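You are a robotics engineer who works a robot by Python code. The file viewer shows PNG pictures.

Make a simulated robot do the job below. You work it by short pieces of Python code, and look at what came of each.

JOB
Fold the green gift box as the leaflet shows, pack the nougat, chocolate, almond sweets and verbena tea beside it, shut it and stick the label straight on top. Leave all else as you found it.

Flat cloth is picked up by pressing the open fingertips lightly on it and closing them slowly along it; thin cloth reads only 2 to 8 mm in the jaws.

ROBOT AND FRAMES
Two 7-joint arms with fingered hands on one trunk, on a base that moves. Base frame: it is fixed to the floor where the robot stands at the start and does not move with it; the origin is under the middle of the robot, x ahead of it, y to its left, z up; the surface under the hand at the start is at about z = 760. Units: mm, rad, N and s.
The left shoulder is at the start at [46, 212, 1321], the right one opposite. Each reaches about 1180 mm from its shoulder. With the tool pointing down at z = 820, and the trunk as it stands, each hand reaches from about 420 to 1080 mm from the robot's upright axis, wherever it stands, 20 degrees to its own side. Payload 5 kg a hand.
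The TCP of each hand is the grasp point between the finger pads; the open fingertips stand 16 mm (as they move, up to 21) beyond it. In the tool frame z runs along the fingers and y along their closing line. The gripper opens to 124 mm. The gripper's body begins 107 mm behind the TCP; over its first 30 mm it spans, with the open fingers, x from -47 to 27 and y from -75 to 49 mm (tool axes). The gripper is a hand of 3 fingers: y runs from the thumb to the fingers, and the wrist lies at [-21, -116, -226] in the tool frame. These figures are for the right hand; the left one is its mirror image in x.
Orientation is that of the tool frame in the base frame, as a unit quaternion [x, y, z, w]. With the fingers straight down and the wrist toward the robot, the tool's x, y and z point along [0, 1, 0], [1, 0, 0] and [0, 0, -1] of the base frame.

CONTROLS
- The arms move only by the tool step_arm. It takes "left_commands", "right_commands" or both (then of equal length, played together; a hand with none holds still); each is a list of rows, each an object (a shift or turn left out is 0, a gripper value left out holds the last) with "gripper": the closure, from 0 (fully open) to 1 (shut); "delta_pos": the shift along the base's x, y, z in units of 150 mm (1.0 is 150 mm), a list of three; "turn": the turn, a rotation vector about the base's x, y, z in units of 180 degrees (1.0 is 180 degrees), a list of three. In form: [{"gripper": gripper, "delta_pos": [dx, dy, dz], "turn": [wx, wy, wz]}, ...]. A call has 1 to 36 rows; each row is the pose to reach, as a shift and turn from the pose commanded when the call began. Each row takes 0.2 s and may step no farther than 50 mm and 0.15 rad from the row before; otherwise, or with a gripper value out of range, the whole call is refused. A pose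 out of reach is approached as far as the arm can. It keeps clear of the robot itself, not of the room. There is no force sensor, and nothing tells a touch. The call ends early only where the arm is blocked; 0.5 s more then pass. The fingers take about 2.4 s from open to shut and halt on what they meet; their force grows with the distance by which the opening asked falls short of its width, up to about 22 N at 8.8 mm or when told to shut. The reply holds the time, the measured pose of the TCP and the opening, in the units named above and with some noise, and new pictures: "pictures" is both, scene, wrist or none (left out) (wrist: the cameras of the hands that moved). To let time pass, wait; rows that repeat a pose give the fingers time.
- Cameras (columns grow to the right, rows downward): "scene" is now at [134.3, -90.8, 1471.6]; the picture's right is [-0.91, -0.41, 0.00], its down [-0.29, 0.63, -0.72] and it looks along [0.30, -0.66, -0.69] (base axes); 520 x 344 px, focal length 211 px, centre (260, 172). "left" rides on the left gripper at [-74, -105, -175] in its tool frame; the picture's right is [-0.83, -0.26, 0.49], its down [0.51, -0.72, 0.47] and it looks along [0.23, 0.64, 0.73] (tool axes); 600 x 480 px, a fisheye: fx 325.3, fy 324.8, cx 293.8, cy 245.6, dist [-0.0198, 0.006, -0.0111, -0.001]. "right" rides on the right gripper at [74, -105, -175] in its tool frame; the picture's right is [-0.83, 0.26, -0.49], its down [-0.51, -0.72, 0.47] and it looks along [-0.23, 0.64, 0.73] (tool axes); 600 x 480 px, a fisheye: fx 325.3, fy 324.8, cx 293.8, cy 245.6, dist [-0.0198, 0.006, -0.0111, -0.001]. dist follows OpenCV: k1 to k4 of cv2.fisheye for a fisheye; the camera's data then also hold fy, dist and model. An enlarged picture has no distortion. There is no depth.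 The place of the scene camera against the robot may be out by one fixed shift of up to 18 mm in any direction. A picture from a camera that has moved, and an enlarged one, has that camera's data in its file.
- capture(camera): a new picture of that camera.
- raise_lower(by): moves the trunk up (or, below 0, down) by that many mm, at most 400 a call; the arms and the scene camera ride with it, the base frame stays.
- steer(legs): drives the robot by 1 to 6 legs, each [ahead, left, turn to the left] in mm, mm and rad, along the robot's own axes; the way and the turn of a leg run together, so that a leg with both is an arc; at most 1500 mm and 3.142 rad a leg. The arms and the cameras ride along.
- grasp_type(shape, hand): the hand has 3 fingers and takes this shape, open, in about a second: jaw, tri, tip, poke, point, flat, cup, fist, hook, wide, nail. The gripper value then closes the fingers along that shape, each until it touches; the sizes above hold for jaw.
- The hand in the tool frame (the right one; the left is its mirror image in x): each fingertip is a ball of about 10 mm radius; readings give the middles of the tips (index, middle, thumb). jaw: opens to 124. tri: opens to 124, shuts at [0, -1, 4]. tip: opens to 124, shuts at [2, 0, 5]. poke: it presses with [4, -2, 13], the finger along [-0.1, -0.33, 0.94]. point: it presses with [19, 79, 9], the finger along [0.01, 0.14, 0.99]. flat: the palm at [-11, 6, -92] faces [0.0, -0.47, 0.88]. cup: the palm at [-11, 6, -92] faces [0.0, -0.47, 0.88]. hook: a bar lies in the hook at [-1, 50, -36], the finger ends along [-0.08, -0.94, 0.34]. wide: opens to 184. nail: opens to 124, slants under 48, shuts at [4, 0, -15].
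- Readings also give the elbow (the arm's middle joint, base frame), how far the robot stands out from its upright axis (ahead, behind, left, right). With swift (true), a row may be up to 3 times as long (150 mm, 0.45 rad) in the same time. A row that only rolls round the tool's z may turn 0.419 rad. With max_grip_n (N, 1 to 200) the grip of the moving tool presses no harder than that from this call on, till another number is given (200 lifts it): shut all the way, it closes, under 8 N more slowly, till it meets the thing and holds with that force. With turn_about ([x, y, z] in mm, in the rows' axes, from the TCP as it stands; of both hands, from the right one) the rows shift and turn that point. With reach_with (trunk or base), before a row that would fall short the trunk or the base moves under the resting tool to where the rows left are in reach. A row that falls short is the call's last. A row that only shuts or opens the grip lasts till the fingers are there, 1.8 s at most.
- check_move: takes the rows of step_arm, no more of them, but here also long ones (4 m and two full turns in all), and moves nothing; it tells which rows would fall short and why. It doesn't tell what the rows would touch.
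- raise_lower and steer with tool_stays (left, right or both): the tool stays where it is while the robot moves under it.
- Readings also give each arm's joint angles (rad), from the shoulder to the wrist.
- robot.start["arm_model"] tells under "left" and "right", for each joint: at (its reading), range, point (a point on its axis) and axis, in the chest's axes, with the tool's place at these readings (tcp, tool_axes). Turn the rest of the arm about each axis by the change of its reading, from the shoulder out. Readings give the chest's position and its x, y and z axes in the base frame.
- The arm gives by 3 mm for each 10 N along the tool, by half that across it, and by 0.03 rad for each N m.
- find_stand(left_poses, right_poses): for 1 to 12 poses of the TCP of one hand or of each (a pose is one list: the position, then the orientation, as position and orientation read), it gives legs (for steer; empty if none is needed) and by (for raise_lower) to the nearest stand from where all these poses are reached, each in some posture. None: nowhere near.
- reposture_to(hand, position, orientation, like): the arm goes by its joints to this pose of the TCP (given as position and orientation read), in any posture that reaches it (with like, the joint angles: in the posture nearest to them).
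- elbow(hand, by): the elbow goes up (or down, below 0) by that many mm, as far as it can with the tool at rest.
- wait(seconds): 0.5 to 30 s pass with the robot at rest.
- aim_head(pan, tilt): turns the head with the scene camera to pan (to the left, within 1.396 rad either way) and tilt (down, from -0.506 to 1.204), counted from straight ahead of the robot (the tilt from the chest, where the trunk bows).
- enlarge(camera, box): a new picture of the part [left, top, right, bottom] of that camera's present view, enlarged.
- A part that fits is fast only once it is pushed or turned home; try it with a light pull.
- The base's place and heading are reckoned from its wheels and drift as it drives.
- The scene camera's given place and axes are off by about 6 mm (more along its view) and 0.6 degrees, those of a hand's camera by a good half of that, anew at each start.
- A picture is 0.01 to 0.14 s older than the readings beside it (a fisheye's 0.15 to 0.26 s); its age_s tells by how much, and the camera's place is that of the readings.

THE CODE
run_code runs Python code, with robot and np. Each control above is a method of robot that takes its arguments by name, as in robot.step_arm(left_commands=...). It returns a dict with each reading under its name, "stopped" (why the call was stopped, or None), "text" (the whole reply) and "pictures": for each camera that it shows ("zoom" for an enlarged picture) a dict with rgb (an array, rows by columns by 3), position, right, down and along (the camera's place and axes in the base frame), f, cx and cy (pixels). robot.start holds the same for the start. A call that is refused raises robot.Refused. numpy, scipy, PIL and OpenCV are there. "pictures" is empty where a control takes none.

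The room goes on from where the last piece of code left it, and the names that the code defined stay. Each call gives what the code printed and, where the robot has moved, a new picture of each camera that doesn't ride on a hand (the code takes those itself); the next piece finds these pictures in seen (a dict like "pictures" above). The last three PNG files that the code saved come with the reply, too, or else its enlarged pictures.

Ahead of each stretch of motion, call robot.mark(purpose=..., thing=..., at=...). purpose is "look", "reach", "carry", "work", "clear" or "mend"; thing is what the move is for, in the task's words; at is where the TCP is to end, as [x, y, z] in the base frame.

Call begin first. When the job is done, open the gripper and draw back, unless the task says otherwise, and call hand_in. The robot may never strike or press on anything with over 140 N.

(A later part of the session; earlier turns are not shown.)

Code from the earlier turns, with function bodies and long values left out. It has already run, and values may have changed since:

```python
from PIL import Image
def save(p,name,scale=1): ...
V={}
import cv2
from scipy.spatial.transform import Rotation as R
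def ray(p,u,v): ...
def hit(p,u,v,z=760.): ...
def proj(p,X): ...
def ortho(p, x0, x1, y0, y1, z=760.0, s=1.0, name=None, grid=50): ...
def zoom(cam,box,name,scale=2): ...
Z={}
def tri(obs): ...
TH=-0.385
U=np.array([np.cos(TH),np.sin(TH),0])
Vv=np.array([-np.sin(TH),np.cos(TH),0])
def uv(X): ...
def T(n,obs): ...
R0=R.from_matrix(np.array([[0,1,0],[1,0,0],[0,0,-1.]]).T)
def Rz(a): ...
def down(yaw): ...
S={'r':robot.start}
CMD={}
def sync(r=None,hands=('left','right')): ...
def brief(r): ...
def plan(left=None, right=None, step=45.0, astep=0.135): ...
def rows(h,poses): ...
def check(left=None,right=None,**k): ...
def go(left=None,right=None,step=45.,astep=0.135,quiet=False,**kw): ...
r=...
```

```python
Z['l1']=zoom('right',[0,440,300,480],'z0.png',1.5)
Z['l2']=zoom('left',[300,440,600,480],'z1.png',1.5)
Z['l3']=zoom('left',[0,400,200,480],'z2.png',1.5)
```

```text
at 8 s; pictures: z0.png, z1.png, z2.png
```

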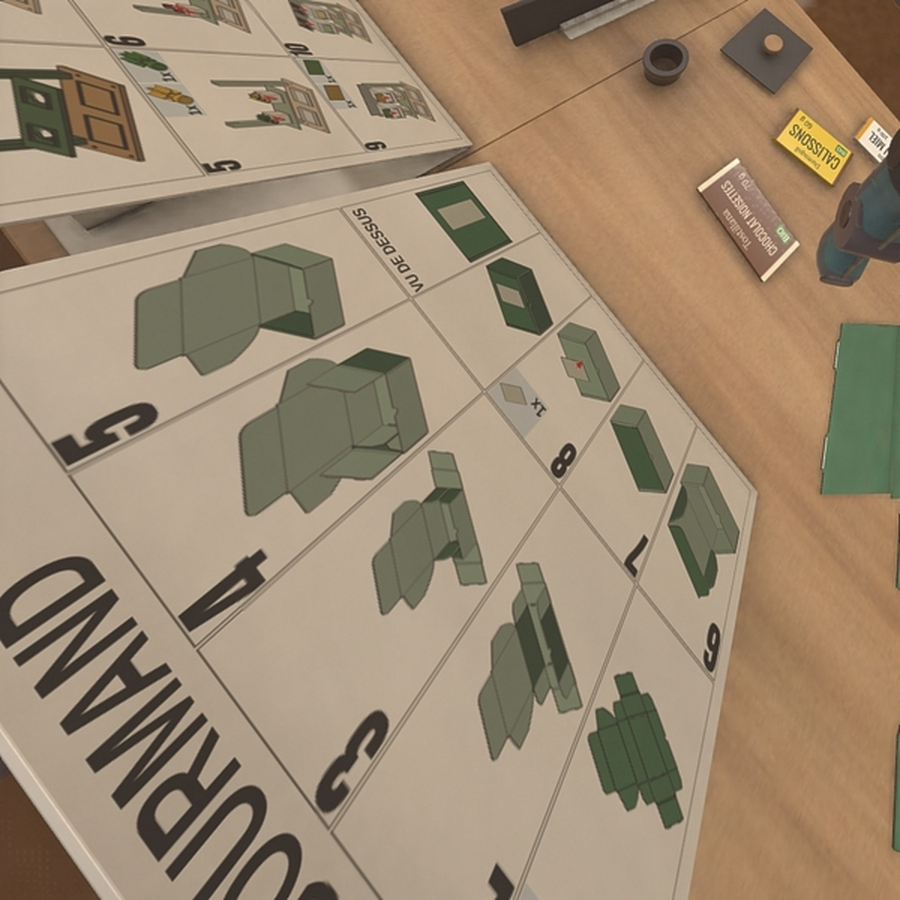

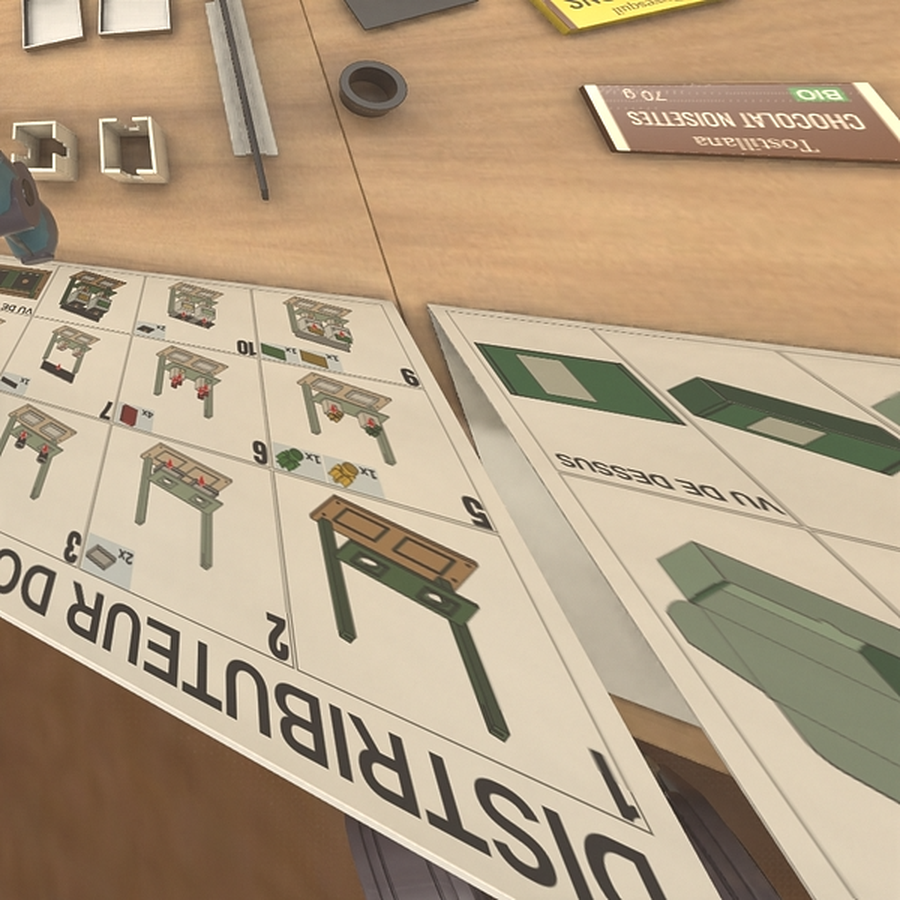

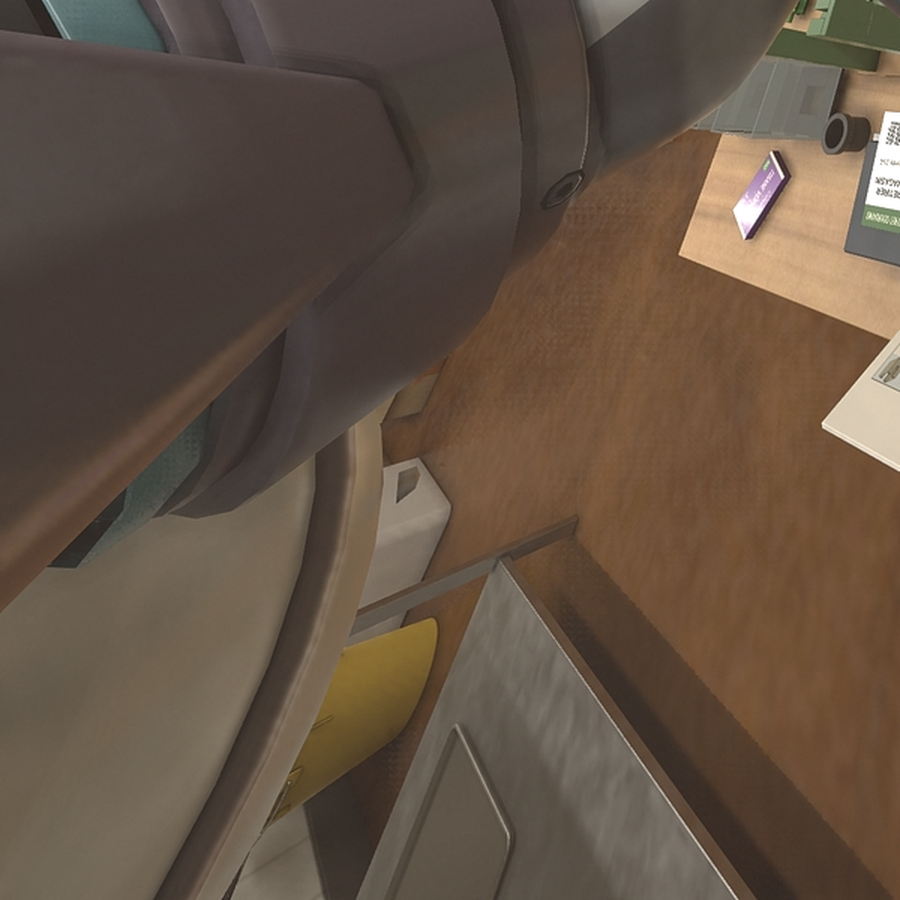

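```python
def W(u,v): return (u*U+v*Vv)[:2]
def legs_to(poses):
    x,y,h=S['r']['robot x, y, heading']; L=[]
    for (p,h2) in poses:
        d=np.array(p)-[x,y]; c,s=np.cos(h),np.sin(h); dl=np.array([c*d[0]+s*d[1],-s*d[0]+c*d[1]])
        t=(h2-h+np.pi)%(2*np.pi)-np.pi
        if abs(t)>1e-6:
            A=np.array([[np.sin(t),-(1-np.cos(t))],[1-np.cos(t),np.sin(t)]])/t; dl=np.linalg.solve(A,dl)
        L.append([float(dl[0]),float(dl[1]),float(t)]); x,y,h=p[0],p[1],h2
    return L
def drive(poses,**k):
    L=legs_to(poses); print(np.round(L,3).tolist())
    r=robot.steer(legs=L,**k); brief(r); sync(r)
    b=r['robot x, y, heading']; print('base',b,uv([b[0],b[1],0]),r['stands out']); return r
robot.aim_head(pan=0.0,tilt=0.75)
robot.mark(purpose="reach",thing="verbena tea",at=[770,790,1170])
r=drive([(W(-40,1380),TH-0.15)])
save(r['pictures']['scene'],'a.png',2)
```

```text
[[125.315, 1391.962, -0.539]]
t=22.2 stopped=None
 left: [1045.5, 1019.5, 1168.6] q[0.864, 0.504, 0.0, -0.001] open 123.7 elbow [1108.4, 1477.7, 1237.9] j [1.658, 0.539, -1.14, 2.105, 0.88, -1.833, 1.306]
 right: [745.3, 730.3, 1169.4] q[0.864, 0.504, 0.001, 0.0] open 124.0 elbow [207.5, 701.9, 1297.0] j [-0.117, 1.496, 0.674, 2.349, 1.25, -1.307, 0.763]
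base [490.3, 1336.1, -0.523] [ -47. 1422.    0.] [733.0, 260.0, 517.0, 774.0]
at 22 s; pictures: scene, a.png
```

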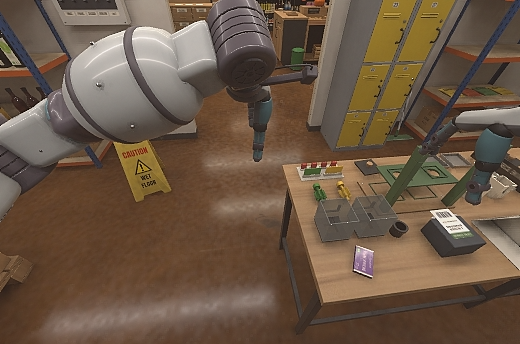

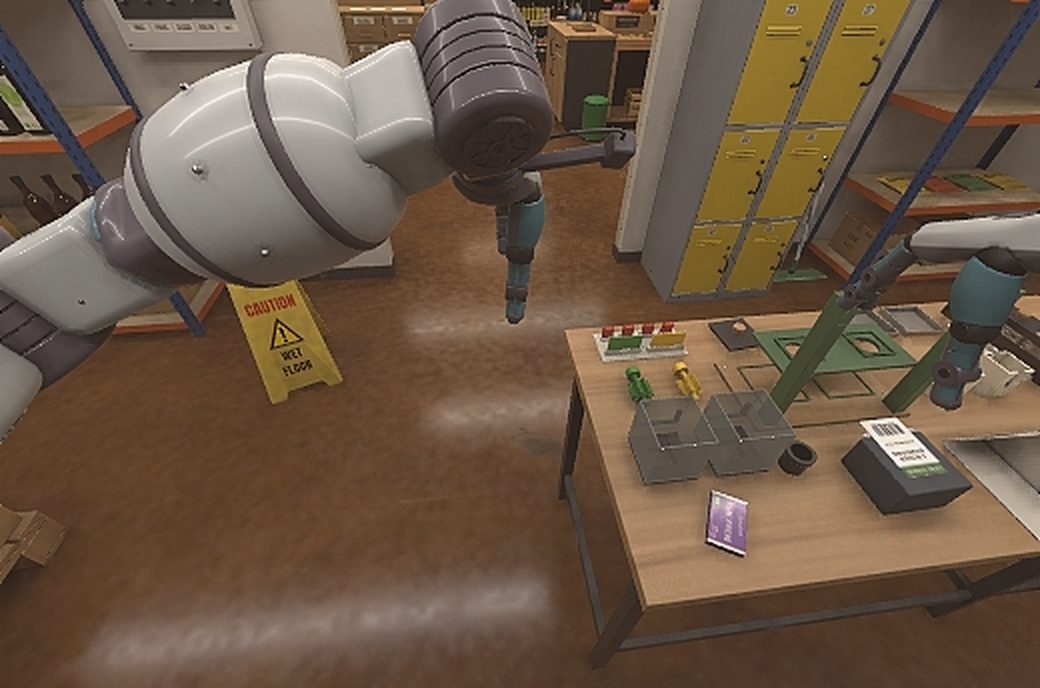

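```python
V['t']=r['pictures']['scene']
Z['t1']=zoom('scene',[325,230,405,290],'z0.png',2)
Z['d1']=zoom('scene',[410,200,500,262],'z1.png',2)
p=robot.capture(camera='right')['pictures']['right']; c=proj(p,[775,790,770]); print(c)
Z['t2']=zoom('right',[c[0]-50,min(c[1]-50,400),c[0]+50,min(c[1]+50,480)],'z2.png',1.5)
```

```text
[145.05033811 364.58439992]
at 22 s; pictures: z0.png, z1.png, z2.png
```

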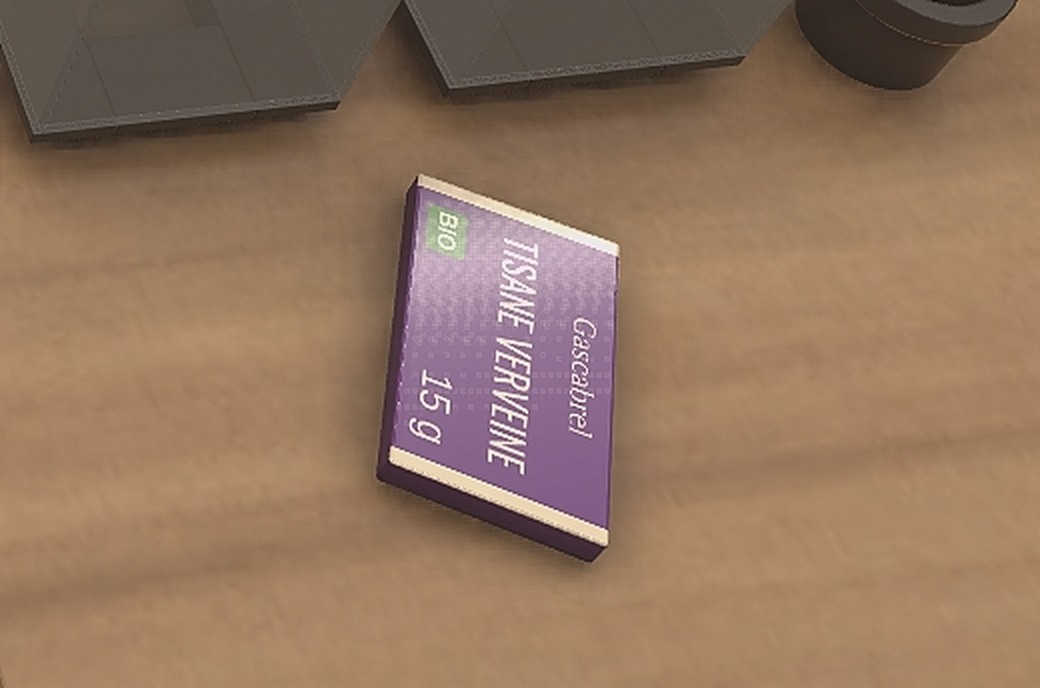

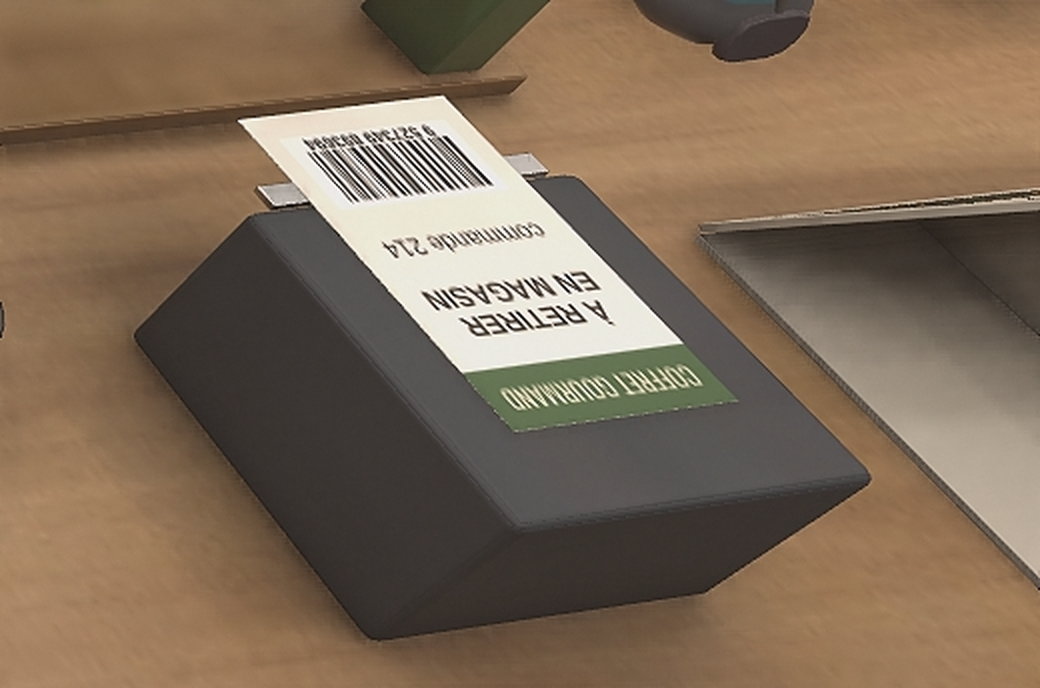

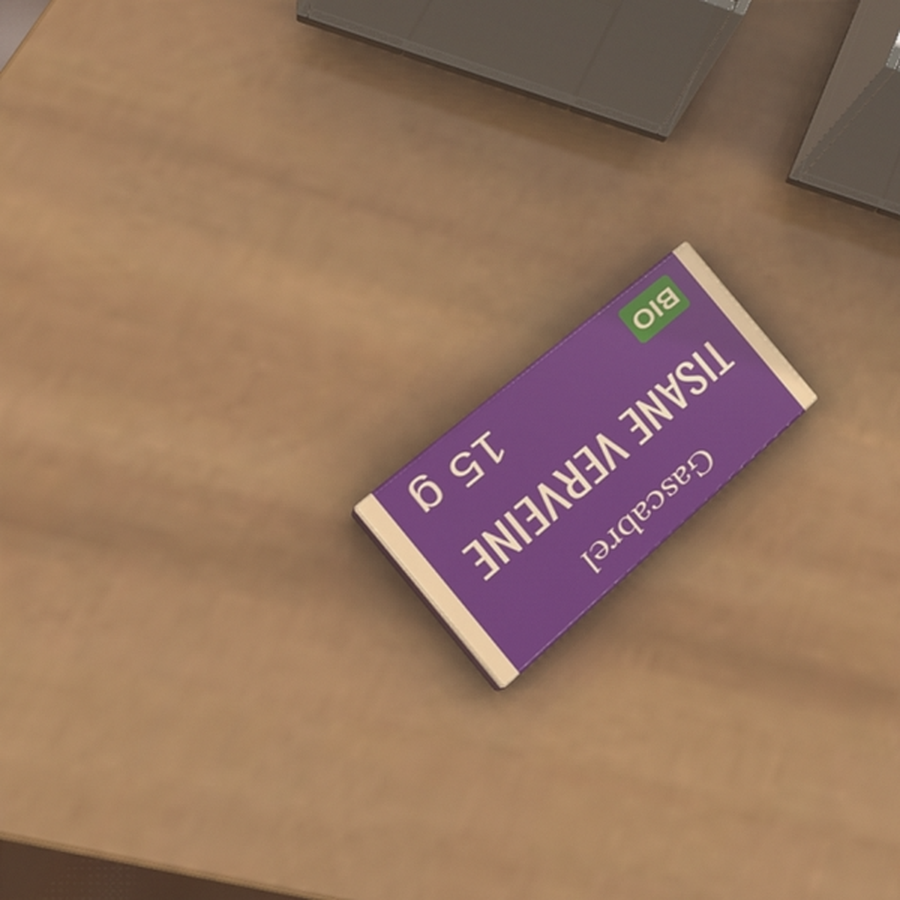

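```python
A=Z['t1'];B=Z['t2']
cs=[((418,176),(686,242)),((620,243),(817,398)),((608,543),(505,688)),((389,461),(354,510))]
C=[T('tea',[(A,a[0]/2,a[1]/2),(B,b[0]/1.5,b[1]/1.5)]) for a,b in cs]
for z in (775,780):
    P=np.array([hit(B,b[0]/1.5,b[1]/1.5,z) for a,b in cs]); print(z,P.mean(0).round(1),np.linalg.norm(P-np.roll(P,1,0),axis=1).round(1),np.degrees(np.arctan2(*(P[0]-P[1]+P[3]-P[2])[[1,0]])))
print('thick',hit(A,592/2,562/2,760),hit(A,608/2,543/2,775))
print('hopper',hit(B,665/1.5,138/1.5,762).round(),hit(B,790/1.5,180/1.5,762).round(),hit(B,298/1.5,20/1.5,762).round())
D=Z['d1'];E=Z['d']
LB=[T('label',[(D,a[0]/2,a[1]/2),(E,b[0]/1.5,b[1]/1.5)]) for a,b in [((238,119),(497,201)),((445,96),(599,226)),((738,402),(421,694)),((515,433),(321,622))]]
print('dispenser',hit(D,135/2,338/2).round(),hit(D,373/2,639/2).round(),hit(D,706/2,593/2).round())
p=V['t']
for n,(u,v) in dict(signL=(275,403),signR=(342,381),c1=(642,606),c2=(566,330),pallet=(65,535)).items(): print(n,uv(hit(p,u/2,v/2,760 if n[0]=='c' else 0)))
```

```text
tea [814. 748. 752.] uv [473. 999. 752.] 7.1
tea [767. 713. 756.] uv [443. 949. 756.] 7.2
tea [708. 790. 755.] uv [360. 998. 755.] 9.4
tea [755. 826. 754.] uv [ 390. 1049.  754.] 9.8
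775 [755.5 771.6 775. ] [93.6 56.4 93.  56.7] 37.653132310750664
780 [754.9 772.3 780. ] [92.8 56.  92.2 56.2] 37.65313231075069
thick [709.92301753 801.1897944  760.        ] [710.06563149 802.48949049 775.        ]
hopper [839. 756. 762.] [824. 721. 762.] [876. 849. 762.]
label [754. 451. 823.] uv [530. 701. 823.] 15.8
label [725. 378. 822.] uv [530. 622. 822.] 17.2
label [616. 418. 822.] uv [414. 619. 822.] 28.4
label [645. 491. 822.] uv [413. 697. 822.] 24.3
dispenser [737. 493. 760.] [637. 532. 760.] [594. 425. 760.]
signL [1471. 2317.    0.]
signR [1567. 2045.    0.]
c1 [ 313. 1192.  760.]
c2 [ 938. 1173.  760.]
pallet [ 961. 2866.    0.]
at 22 s; pictures: none, as the robot has not moved
```

```python
yaw=np.radians(37.6)
robot.mark(purpose="reach",thing="verbena tea",at=[755,772,782])
r=go(right=[([750,765,1000],down(yaw*0.8),0.3),([755,772,860],down(yaw),0.3)],pictures='wrist')
print(r['right_fingertips'],r['chest position'])
p=robot.capture(camera='right')['pictures']['right']; save(p,'a.png',1.5); c=proj(p,[755,772,770]); print(c)
Z['t3']=zoom('right',[c[0]-90,c[1]-90,c[0]+90,min(c[1]+90,480)],'z2.png',1.5)
Z['t4']=zoom('scene',[325,215,405,290],'z0.png',2)
```

```text
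t=25.1 stopped=None
 left: [1046.0, 1017.0, 1168.5] q[0.864, 0.504, 0.0, -0.002] open 123.7 elbow [1104.5, 1481.8, 1239.6] j [1.644, 0.539, -1.147, 2.101, 0.874, -1.824, 1.304]
 right: [757.7, 770.1, 858.2] q[0.44, 0.898, 0.0, -0.001] open 88.2 elbow [332.7, 660.7, 1360.8] j [-0.829, 1.861, 0.483, 1.972, 2.157, -0.429, -1.11]
 err {'right': [2.7, -1.9, -1.8]}
[[8.5, 52.5, 5.0], [-15.1, 52.5, 5.2], [-0.2, -54.8, 4.2]] [513.1, 1322.8, 1330.9]
[244.15538111 340.12882675]
at 25 s; pictures: scene, a.png, z2.png, z0.png
```

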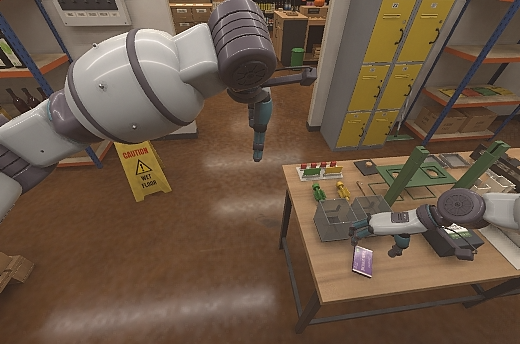

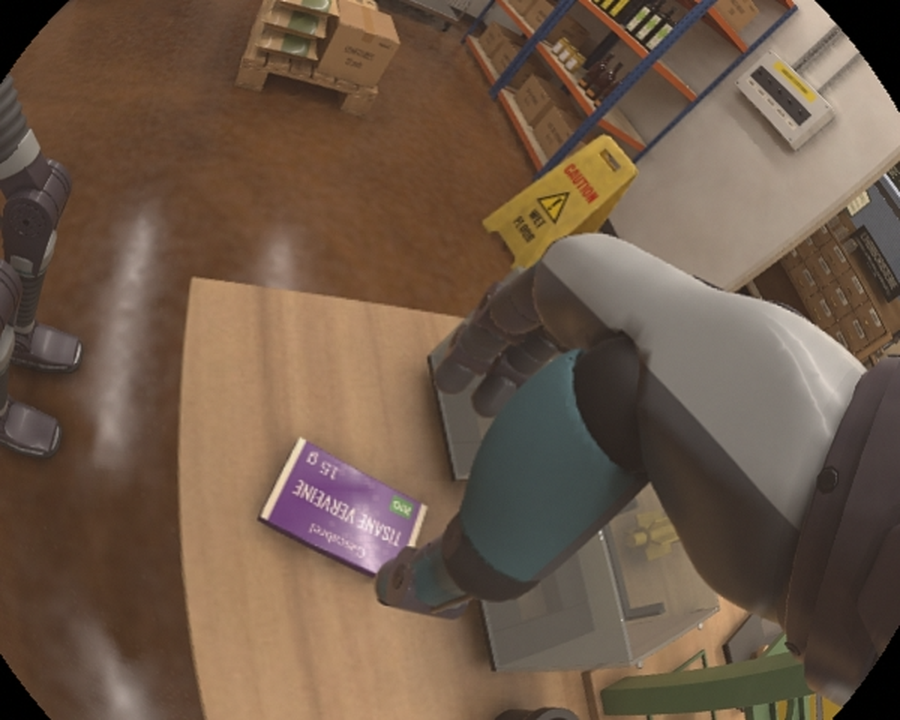

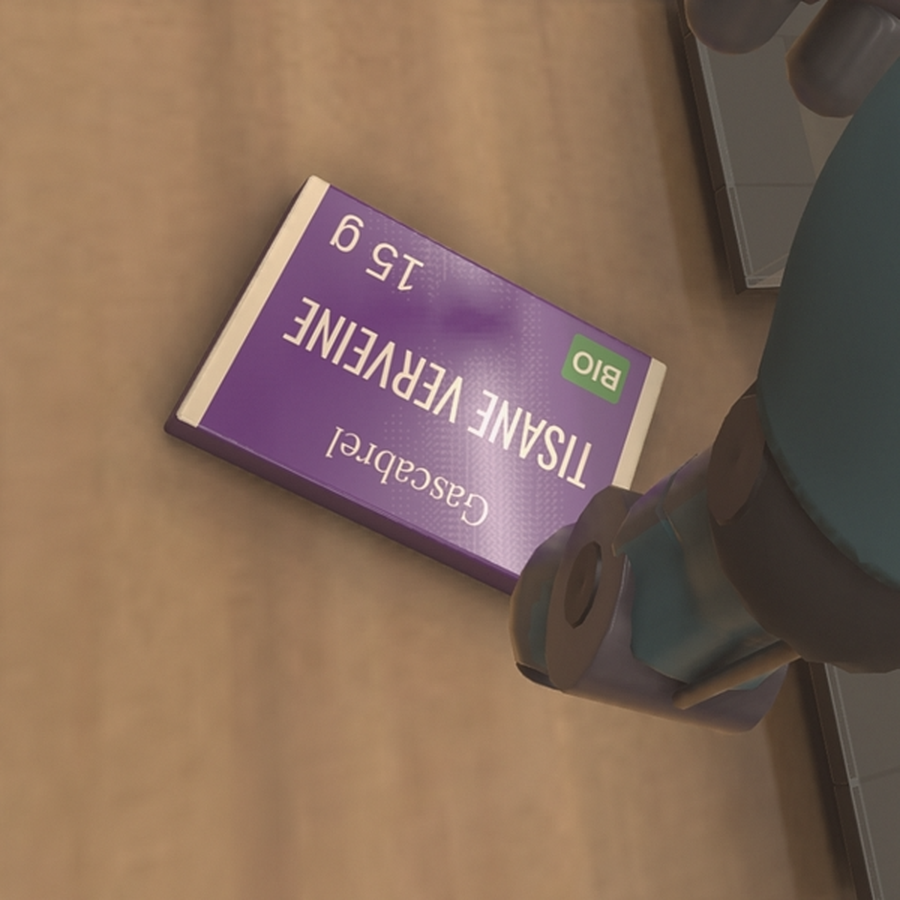

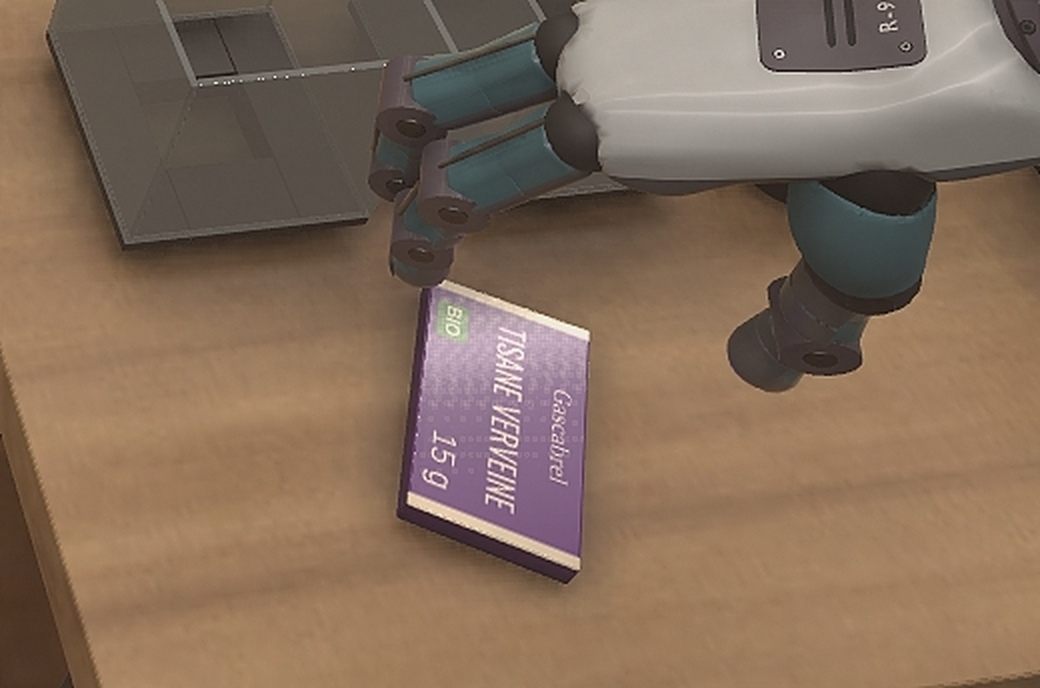

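```python
A=Z['t3'];B=Z['t2']
cs=[((667,366),(686,242)),((176,413),(505,688)),((314,176),(354,510))]
C=[T('tea',[(A,a[0]/1.5,a[1]/1.5),(B,b[0]/1.5,b[1]/1.5)]) for a,b in cs]
print((C[0]+C[1])/2)
T('hop',[(A,738/1.5,290/1.5),(B,665/1.5,138/1.5)])
for z in (775,):
    P=np.array([hit(A,a[0]/1.5,a[1]/1.5,z) for a,b in cs]); print(P,(P[0]+P[1])/2)
r=robot.capture(camera='right'); print(r['right_position'],r['right_orientation'],r['left_position'],r['robot x, y, heading'])
```

```text
tea [811. 751. 745.] uv [ 469. 1001.  745.] 10.7
tea [702. 793. 759.] uv [353. 999. 759.] 14.8
tea [749. 828. 753.] uv [ 383. 1049.  753.] 10.4
[756.49664075 772.04969713 752.0062884 ]
hop [841. 758. 745.] uv [ 495. 1018.  745.] 11.6
[[790.08726046 756.11582114 775.        ]
 [695.21347074 794.16562119 775.        ]
 [737.62718087 825.61339563 775.        ]] [742.6503656  775.14072116 775.        ]
Traceback (most recent call last):
  File "code20", line 9, in <module>
    r=robot.capture(camera='right'); print(r['right_position'],r['right_orientation'],r['left_position'],r['robot x, y, heading'])
                                           ~^^^^^^^^^^^^^^^^^^
KeyError: 'right_position'
at 25 s; pictures: none, as the robot has not moved
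```

```python
print({k:v for k,v in A.items() if k!='rgb'}); print({k:v for k,v in B.items() if k!='rgb'})
ims=[ortho(q,670,850,690,860,z=755,s=3,grid=20) for q in (B,A,Z['t1'])]
Image.fromarray(np.hstack(ims)).save('o.png')
sift=cv2.SIFT_create()
def match(i1,i2,ratio=0.8):
    k1,d1=sift.detectAndCompute(cv2.cvtColor(i1,cv2.COLOR_RGB2GRAY),None);k2,d2=sift.detectAndCompute(cv2.cvtColor(i2,cv2.COLOR_RGB2GRAY),None)
    m=[a for a,b in cv2.BFMatcher().knnMatch(d1,d2,k=2) if a.distance<ratio*b.distance]
    return np.array([k1[a.queryIdx].pt for a in m]),np.array([k2[a.trainIdx].pt for a in m])
for z in (745,755,775):
    i1,i2,i3=[ortho(q,670,850,690,860,z=z,s=3,grid=0) for q in (B,A,Z['t1'])]
    for j in (i2,i3):
        a,b=match(i1,j); M,inl=cv2.estimateAffinePartial2D(a,b,ransacReprojThreshold=2); inl=inl.ravel()>0
        print(z,inl.sum(),'scale',np.hypot(M[0,0],M[0,1]).round(4),'rot',np.degrees(np.arctan2(M[1,0],M[0,0])).round(2),'shift xy',(-(b-a)[inl].mean(0)[::-1]/3).round(1))
```

```text
{'position': array([ 630.6,  763. , 1031.5]), 'right': array([ 0.7162, -0.497 ,  0.49  ]), 'down': array([-0.2621, -0.8423, -0.471 ]), 'along': array([ 0.6469,  0.2088, -0.7335]), 'f': 876.1, 'cx': 469.1, 'cy': -12.3, 'age_s': 0.174}
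{'position': array([ 692.4,  843.5, 1343.9]), 'right': array([-0.1798, -0.8508,  0.4939]), 'down': array([-0.8777, -0.0879, -0.471 ]), 'along': array([ 0.4441, -0.5182, -0.731 ]), 'f': 1233.2, 'cx': 993.2, 'cy': -261.1, 'age_s': 0.192}
745 165 scale 0.9945 rot 0.02 shift xy [-3.3  8.4]
745 104 scale 0.9977 rot 0.22 shift xy [ 6.4 -5.2]
755 155 scale 0.9758 rot 0.03 shift xy [-6.6  6.6]
755 99 scale 1.0013 rot 0.21 shift xy [6.  0.1]
775 112 scale 0.9371 rot 0.06 shift xy [-13.1   3. ]
775 89 scale 1.0085 rot 0.23 shift xy [ 5.3 10.8]
at 25 s; pictures: o.png
```

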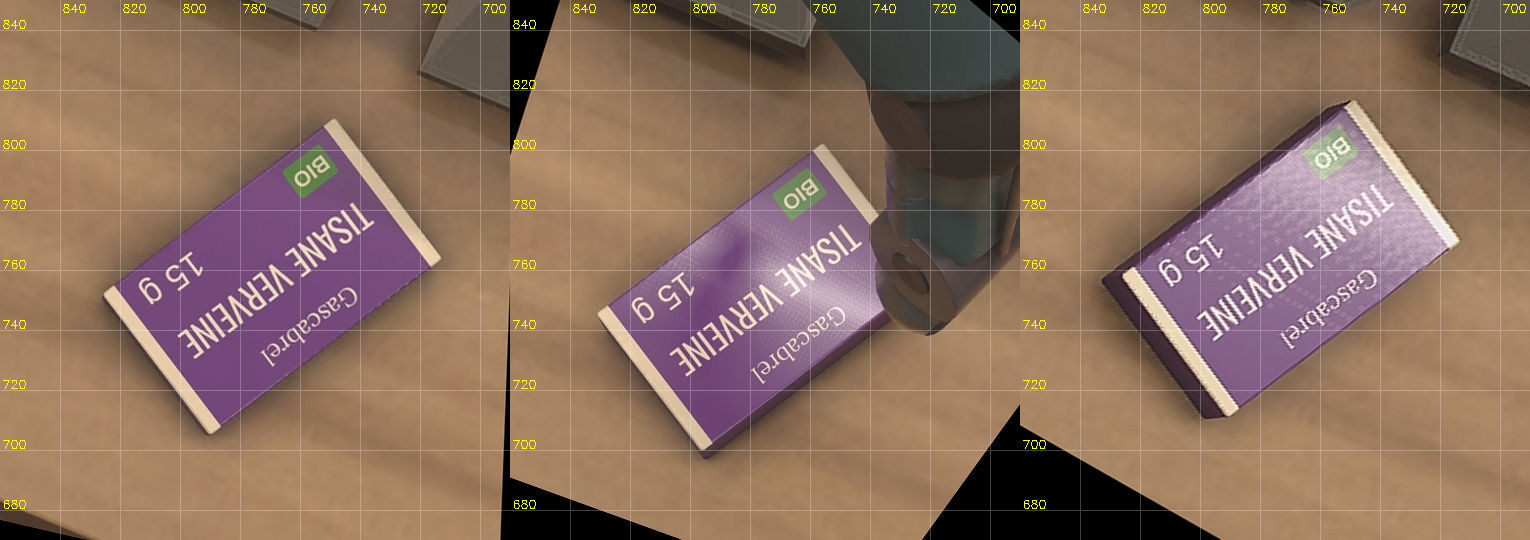

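```python
for z in (735,745,755,770):
    i1,i2,i3,i4=[ortho(q,440,700,-560,-320,z=z,s=2,grid=0) for q in (V['r0'],Z['l1'],Z['lf'],Z['l2'])]
    for j in (i2,i3,i4):
        a,b=match(i1,j); M,inl=cv2.estimateAffinePartial2D(a,b,ransacReprojThreshold=2); inl=inl.ravel()>0
        print(z,inl.sum(),'scale',np.hypot(M[0,0],M[0,1]).round(4),'rot',np.degrees(np.arctan2(M[1,0],M[0,0])).round(2),'shift xy',(-(b-a)[inl].mean(0)[::-1]/2).round(1), (np.array([700,-320])-a[inl].mean(0)[::-1]/2).round())
Image.fromarray(np.vstack([np.hstack([i1,i2]),np.hstack([i3,i4])])).save('o.png')
```

```text
735 73 scale 0.9476 rot 0.78 shift xy [ -2.4 -20.1] [ 595. -446.]
735 46 scale 0.9545 rot 0.63 shift xy [ 24.5 -28.8] [ 515. -427.]
735 120 scale 0.9455 rot -0.34 shift xy [  5.7 -31.8] [ 512. -421.]
745 104 scale 0.9621 rot 0.7 shift xy [ -1.2 -14.4] [ 582. -446.]
745 46 scale 0.9727 rot 0.48 shift xy [ 20.1 -19.5] [ 517. -425.]
745 129 scale 0.9594 rot -0.42 shift xy [  6.9 -21.4] [ 512. -427.]
755 91 scale 0.9793 rot 0.7 shift xy [-0.4 -8.4] [ 567. -457.]
755 43 scale 0.9923 rot 0.44 shift xy [15.9 -9.7] [ 513. -435.]
755 123 scale 0.9759 rot -0.36 shift xy [  8.1 -11.1] [ 510. -431.]
770 88 scale 1.0049 rot 0.65 shift xy [0.2 0.1] [ 555. -463.]
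770 47 scale 1.0214 rot 0.5 shift xy [9.5 4.6] [ 513. -437.]
770 117 scale 1.0006 rot -0.42 shift xy [9.9 4.4] [ 508. -438.]
at 25 s; pictures: o.png
```

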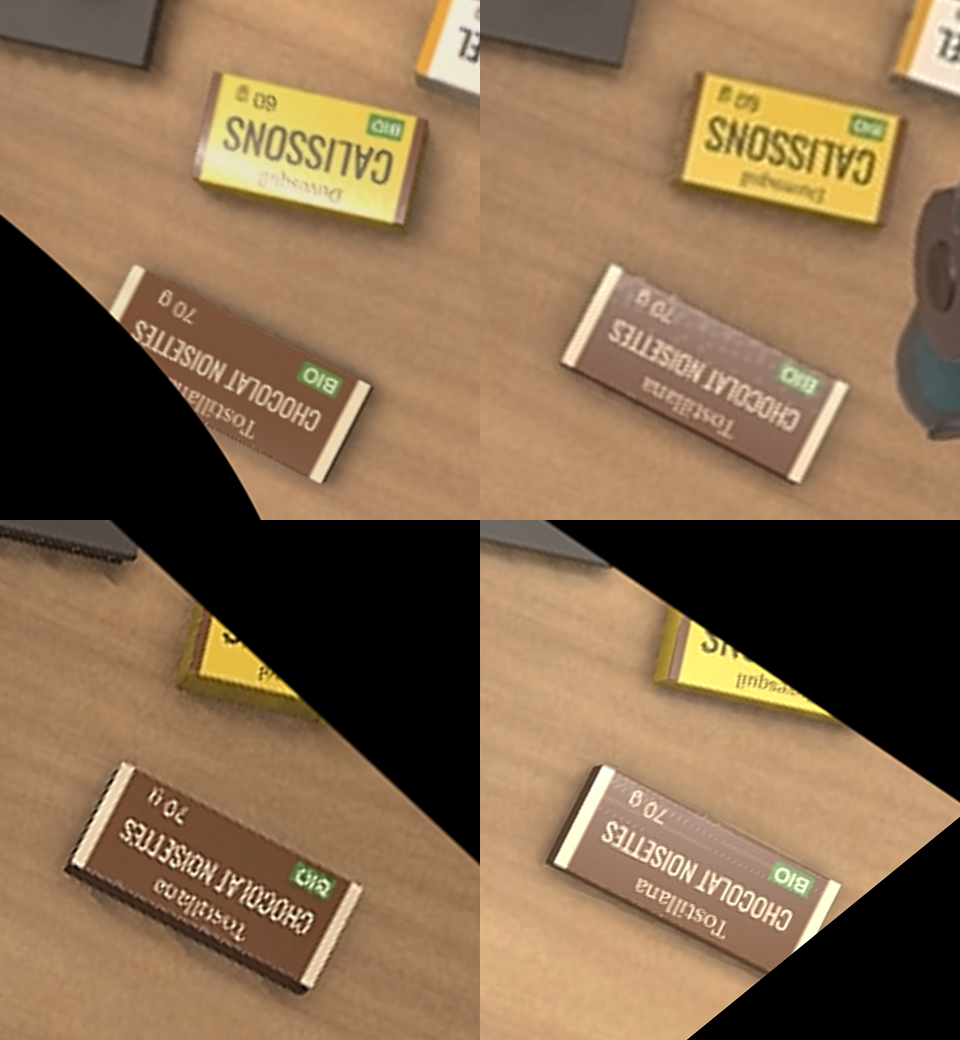

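```python
r=go(right=[([752,777,790],None,None)],step=30)
p=robot.capture(camera='right')['pictures']['right']; c=proj(p,[755,776,750]); print(c)
Z['t5']=zoom('right',[c[0]-110,c[1]-110,c[0]+110,min(c[1]+110,480)],'z2.png',1.5)
for z in (735,745,755,775):
    i1,i2,i3=[ortho(q,670,850,690,860,z=z,s=3,grid=0) for q in (A,Z['t5'],B)]
    for j in (i2,i3):
        a,b=match(i1,j); M,inl=cv2.estimateAffinePartial2D(a,b,ransacReprojThreshold=2); inl=inl.ravel()>0
        print(z,inl.sum(),'scale',np.hypot(M[0,0],M[0,1]).round(4),'rot',np.degrees(np.arctan2(M[1,0],M[0,0])).round(2),'shift xy',(-(b-a)[inl].mean(0)[::-1]/3).round(1))
Z['t4']=zoom('scene',[325,215,405,290],'z0.png',2)
```

```text
t=26.1 stopped=None
 left: [1046.0, 1018.3, 1168.7] q[0.864, 0.504, 0.0, -0.001] open 123.7 elbow [1106.5, 1480.6, 1239.7] j [1.648, 0.539, -1.143, 2.103, 0.874, -1.826, 1.304]
 right: [753.5, 775.0, 788.8] q[0.442, 0.897, 0.002, 0.0] open 88.2 elbow [362.7, 653.3, 1330.5] j [-1.075, 1.911, 0.599, 1.897, 2.253, -0.325, -1.255]
 err {'right': [1.5, -2.0, -1.2]}
[272.20068606 323.6890766 ]
735 91 scale 1.0964 rot 0.11 shift xy [17.8 -2.6]
735 158 scale 0.988 rot 0.01 shift xy [  0.1 -10.1]
745 92 scale 1.0833 rot 0.19 shift xy [15.6 -2.5]
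745 165 scale 1.0052 rot 0.03 shift xy [ 3.3 -8.3]
755 91 scale 1.0715 rot 0.15 shift xy [13.4 -2.4]
755 156 scale 1.0248 rot -0.01 shift xy [ 6.6 -6.6]
775 72 scale 1.0446 rot 0.11 shift xy [ 8.9 -2.3]
775 105 scale 1.0667 rot -0.02 shift xy [13.2 -3.1]
at 26 s; pictures: scene, z2.png, z0.png
```

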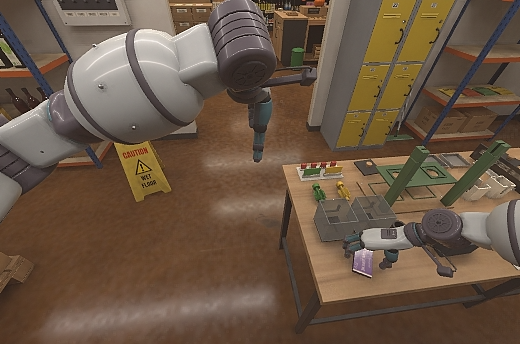

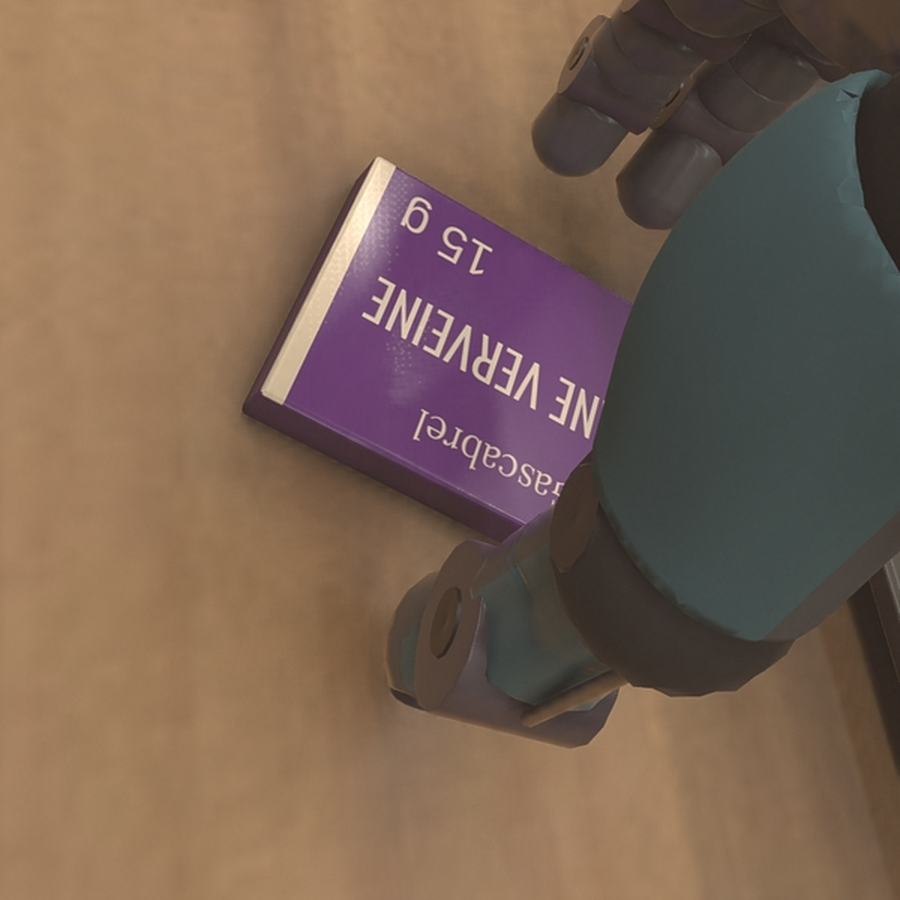

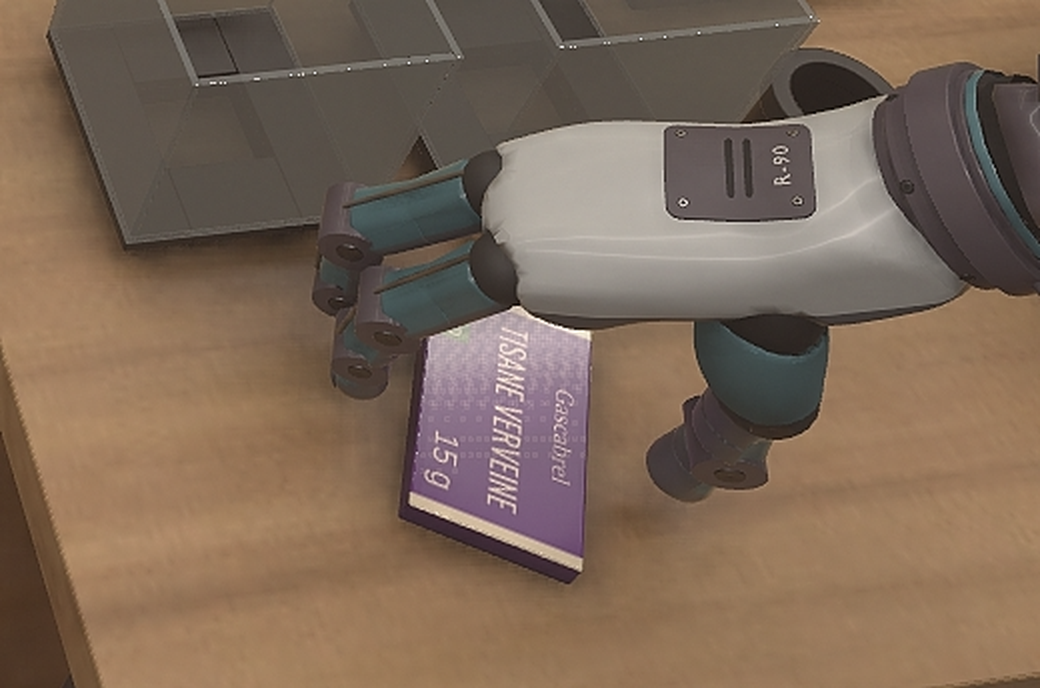

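```python
r=robot.wait(seconds=0.5); brief(r)
Z['t6']=zoom('right',[c[0]-110,c[1]-110,c[0]+110,min(c[1]+110,480)],'z2.png',1.5)
print(Z['t5']['position'],Z['t6']['position'])
for z in (755,765,775,785):
    i1,i2,i3=[ortho(q,670,850,690,860,z=z,s=3,grid=0) for q in (Z['t6'],Z['t5'],B)]
    for j in (i2,i3):
        a,b=match(i1,j); M,inl=cv2.estimateAffinePartial2D(a,b,ransacReprojThreshold=2); inl=inl.ravel()>0
        print(z,inl.sum(),'scale',np.hypot(M[0,0],M[0,1]).round(4),'rot',np.degrees(np.arctan2(M[1,0],M[0,0])).round(2),'shift xy',(-(b-a)[inl].mean(0)[::-1]/3).round(1))
ortho(Z['t6'],670,850,690,860,z=775,s=4,grid=20,name='o.png');
```

```text
t=26.6 stopped=None
 left: [1046.0, 1018.4, 1168.3] q[0.864, 0.504, 0.0, -0.001] open 123.7 elbow [1106.5, 1480.6, 1239.7] j [1.646, 0.539, -1.143, 2.103, 0.874, -1.826, 1.304]
 right: [753.4, 775.2, 788.9] q[0.442, 0.897, 0.002, 0.0] open 88.2 elbow [362.8, 652.7, 1325.2] j [-1.073, 1.909, 0.599, 1.899, 2.253, -0.325, -1.257]
[625.3 767.5 962.8] [625.  767.8 962.8]
755 163 scale 0.9989 rot -0.01 shift xy [0.1 0. ]
755 102 scale 0.953 rot -0.09 shift xy [-6.9 -3.8]
765 171 scale 0.9984 rot 0.01 shift xy [ 0.1 -0. ]
765 95 scale 0.9839 rot -0.08 shift xy [-1.6 -2. ]
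775 141 scale 0.9984 rot 0.01 shift xy [ 0.1 -0. ]
775 85 scale 1.0181 rot -0.07 shift xy [ 3.7 -0.2]
785 159 scale 0.9986 rot -0.02 shift xy [ 0.1 -0. ]
785 93 scale 1.0568 rot -0.05 shift xy [9.  1.6]
at 27 s; pictures: scene, z2.png, o.png
```

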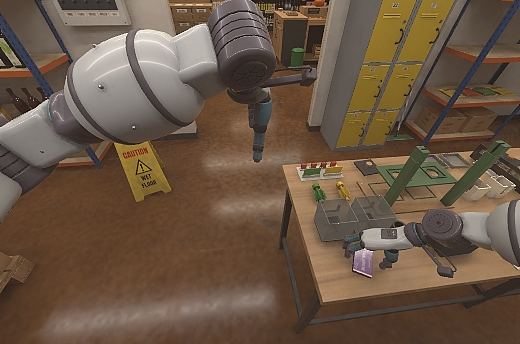

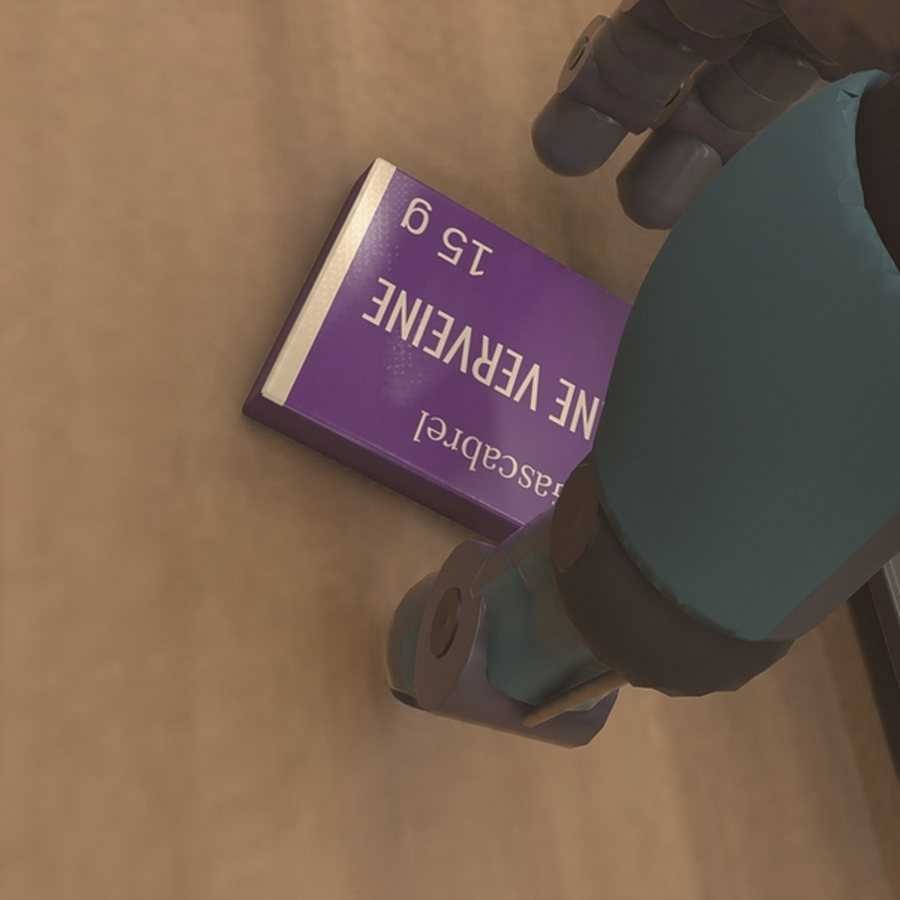

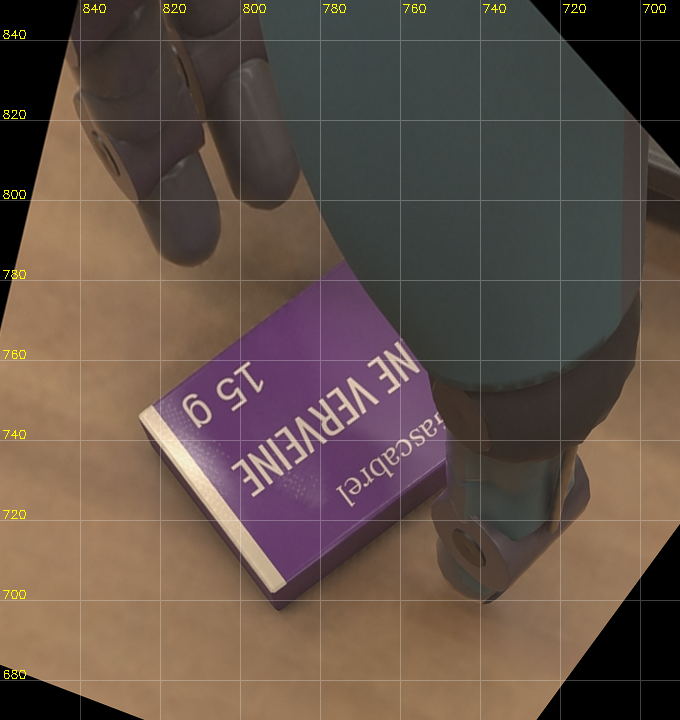

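```python
r=go(right=[([753,775,776],None,0.3,2)],step=10)
r=go(right=[(None,None,0.68,3)],max_grip_n=10)
print(r['right_fingertips'])
robot.mark(purpose="carry",thing="verbena tea",at=[745,760,1170])
r=go(right=[([753,775,800],None,None,2),([750,772,850],None,None,2)])
Z['t4']=zoom('scene',[325,215,405,290],'z0.png',2)
p=robot.capture(camera='right')['pictures']['right']; save(p,'a.png',1.5)
```

```text
t=27.3 stopped=None
 left: [1046.2, 1018.4, 1168.3] q[0.864, 0.504, 0.0, -0.001] open 123.7 elbow [1106.5, 1480.6, 1239.7] j [1.646, 0.539, -1.143, 2.103, 0.874, -1.826, 1.304]
 right: [755.0, 772.8, 775.9] q[0.442, 0.897, 0.002, 0.0] open 88.2 elbow [366.9, 654.5, 1319.3] j [-1.131, 1.918, 0.637, 1.874, 2.279, -0.318, -1.295]
 err {'right': [2.0, -2.2, -0.1]}
t=28.8 stopped=None
 left: [1045.9, 1018.6, 1168.4] q[0.864, 0.504, 0.0, -0.001] open 123.7 elbow [1106.5, 1480.6, 1239.7] j [1.646, 0.539, -1.143, 2.103, 0.874, -1.826, 1.304]
 right: [754.5, 772.6, 775.8] q[0.442, 0.897, 0.001, 0.0] open 53.0 elbow [368.7, 652.9, 1320.6] j [-1.127, 1.918, 0.634, 1.874, 2.278, -0.316, -1.292]
 err {'right': [1.5, -2.4, -0.2]}
[[9.4, 34.4, 4.1], [-13.5, 34.4, 5.7], [0.6, -38.7, 2.8]]
t=30.1 stopped=None
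 left: [1045.8, 1018.7, 1167.8] q[0.864, 0.504, 0.0, -0.001] open 123.7 elbow [1106.6, 1480.5, 1236.6] j [1.648, 0.539, -1.143, 2.103, 0.874, -1.826, 1.304]
 right: [749.8, 771.5, 850.2] q[0.443, 0.897, 0.0, 0.001] open 51.9 elbow [331.3, 661.2, 1357.6] j [-0.827, 1.852, 0.464, 1.981, 2.155, -0.41, -1.124]
 err {'right': [-0.2, -0.5, 0.2]}
at 30 s; pictures: scene, z0.png, a.png
```

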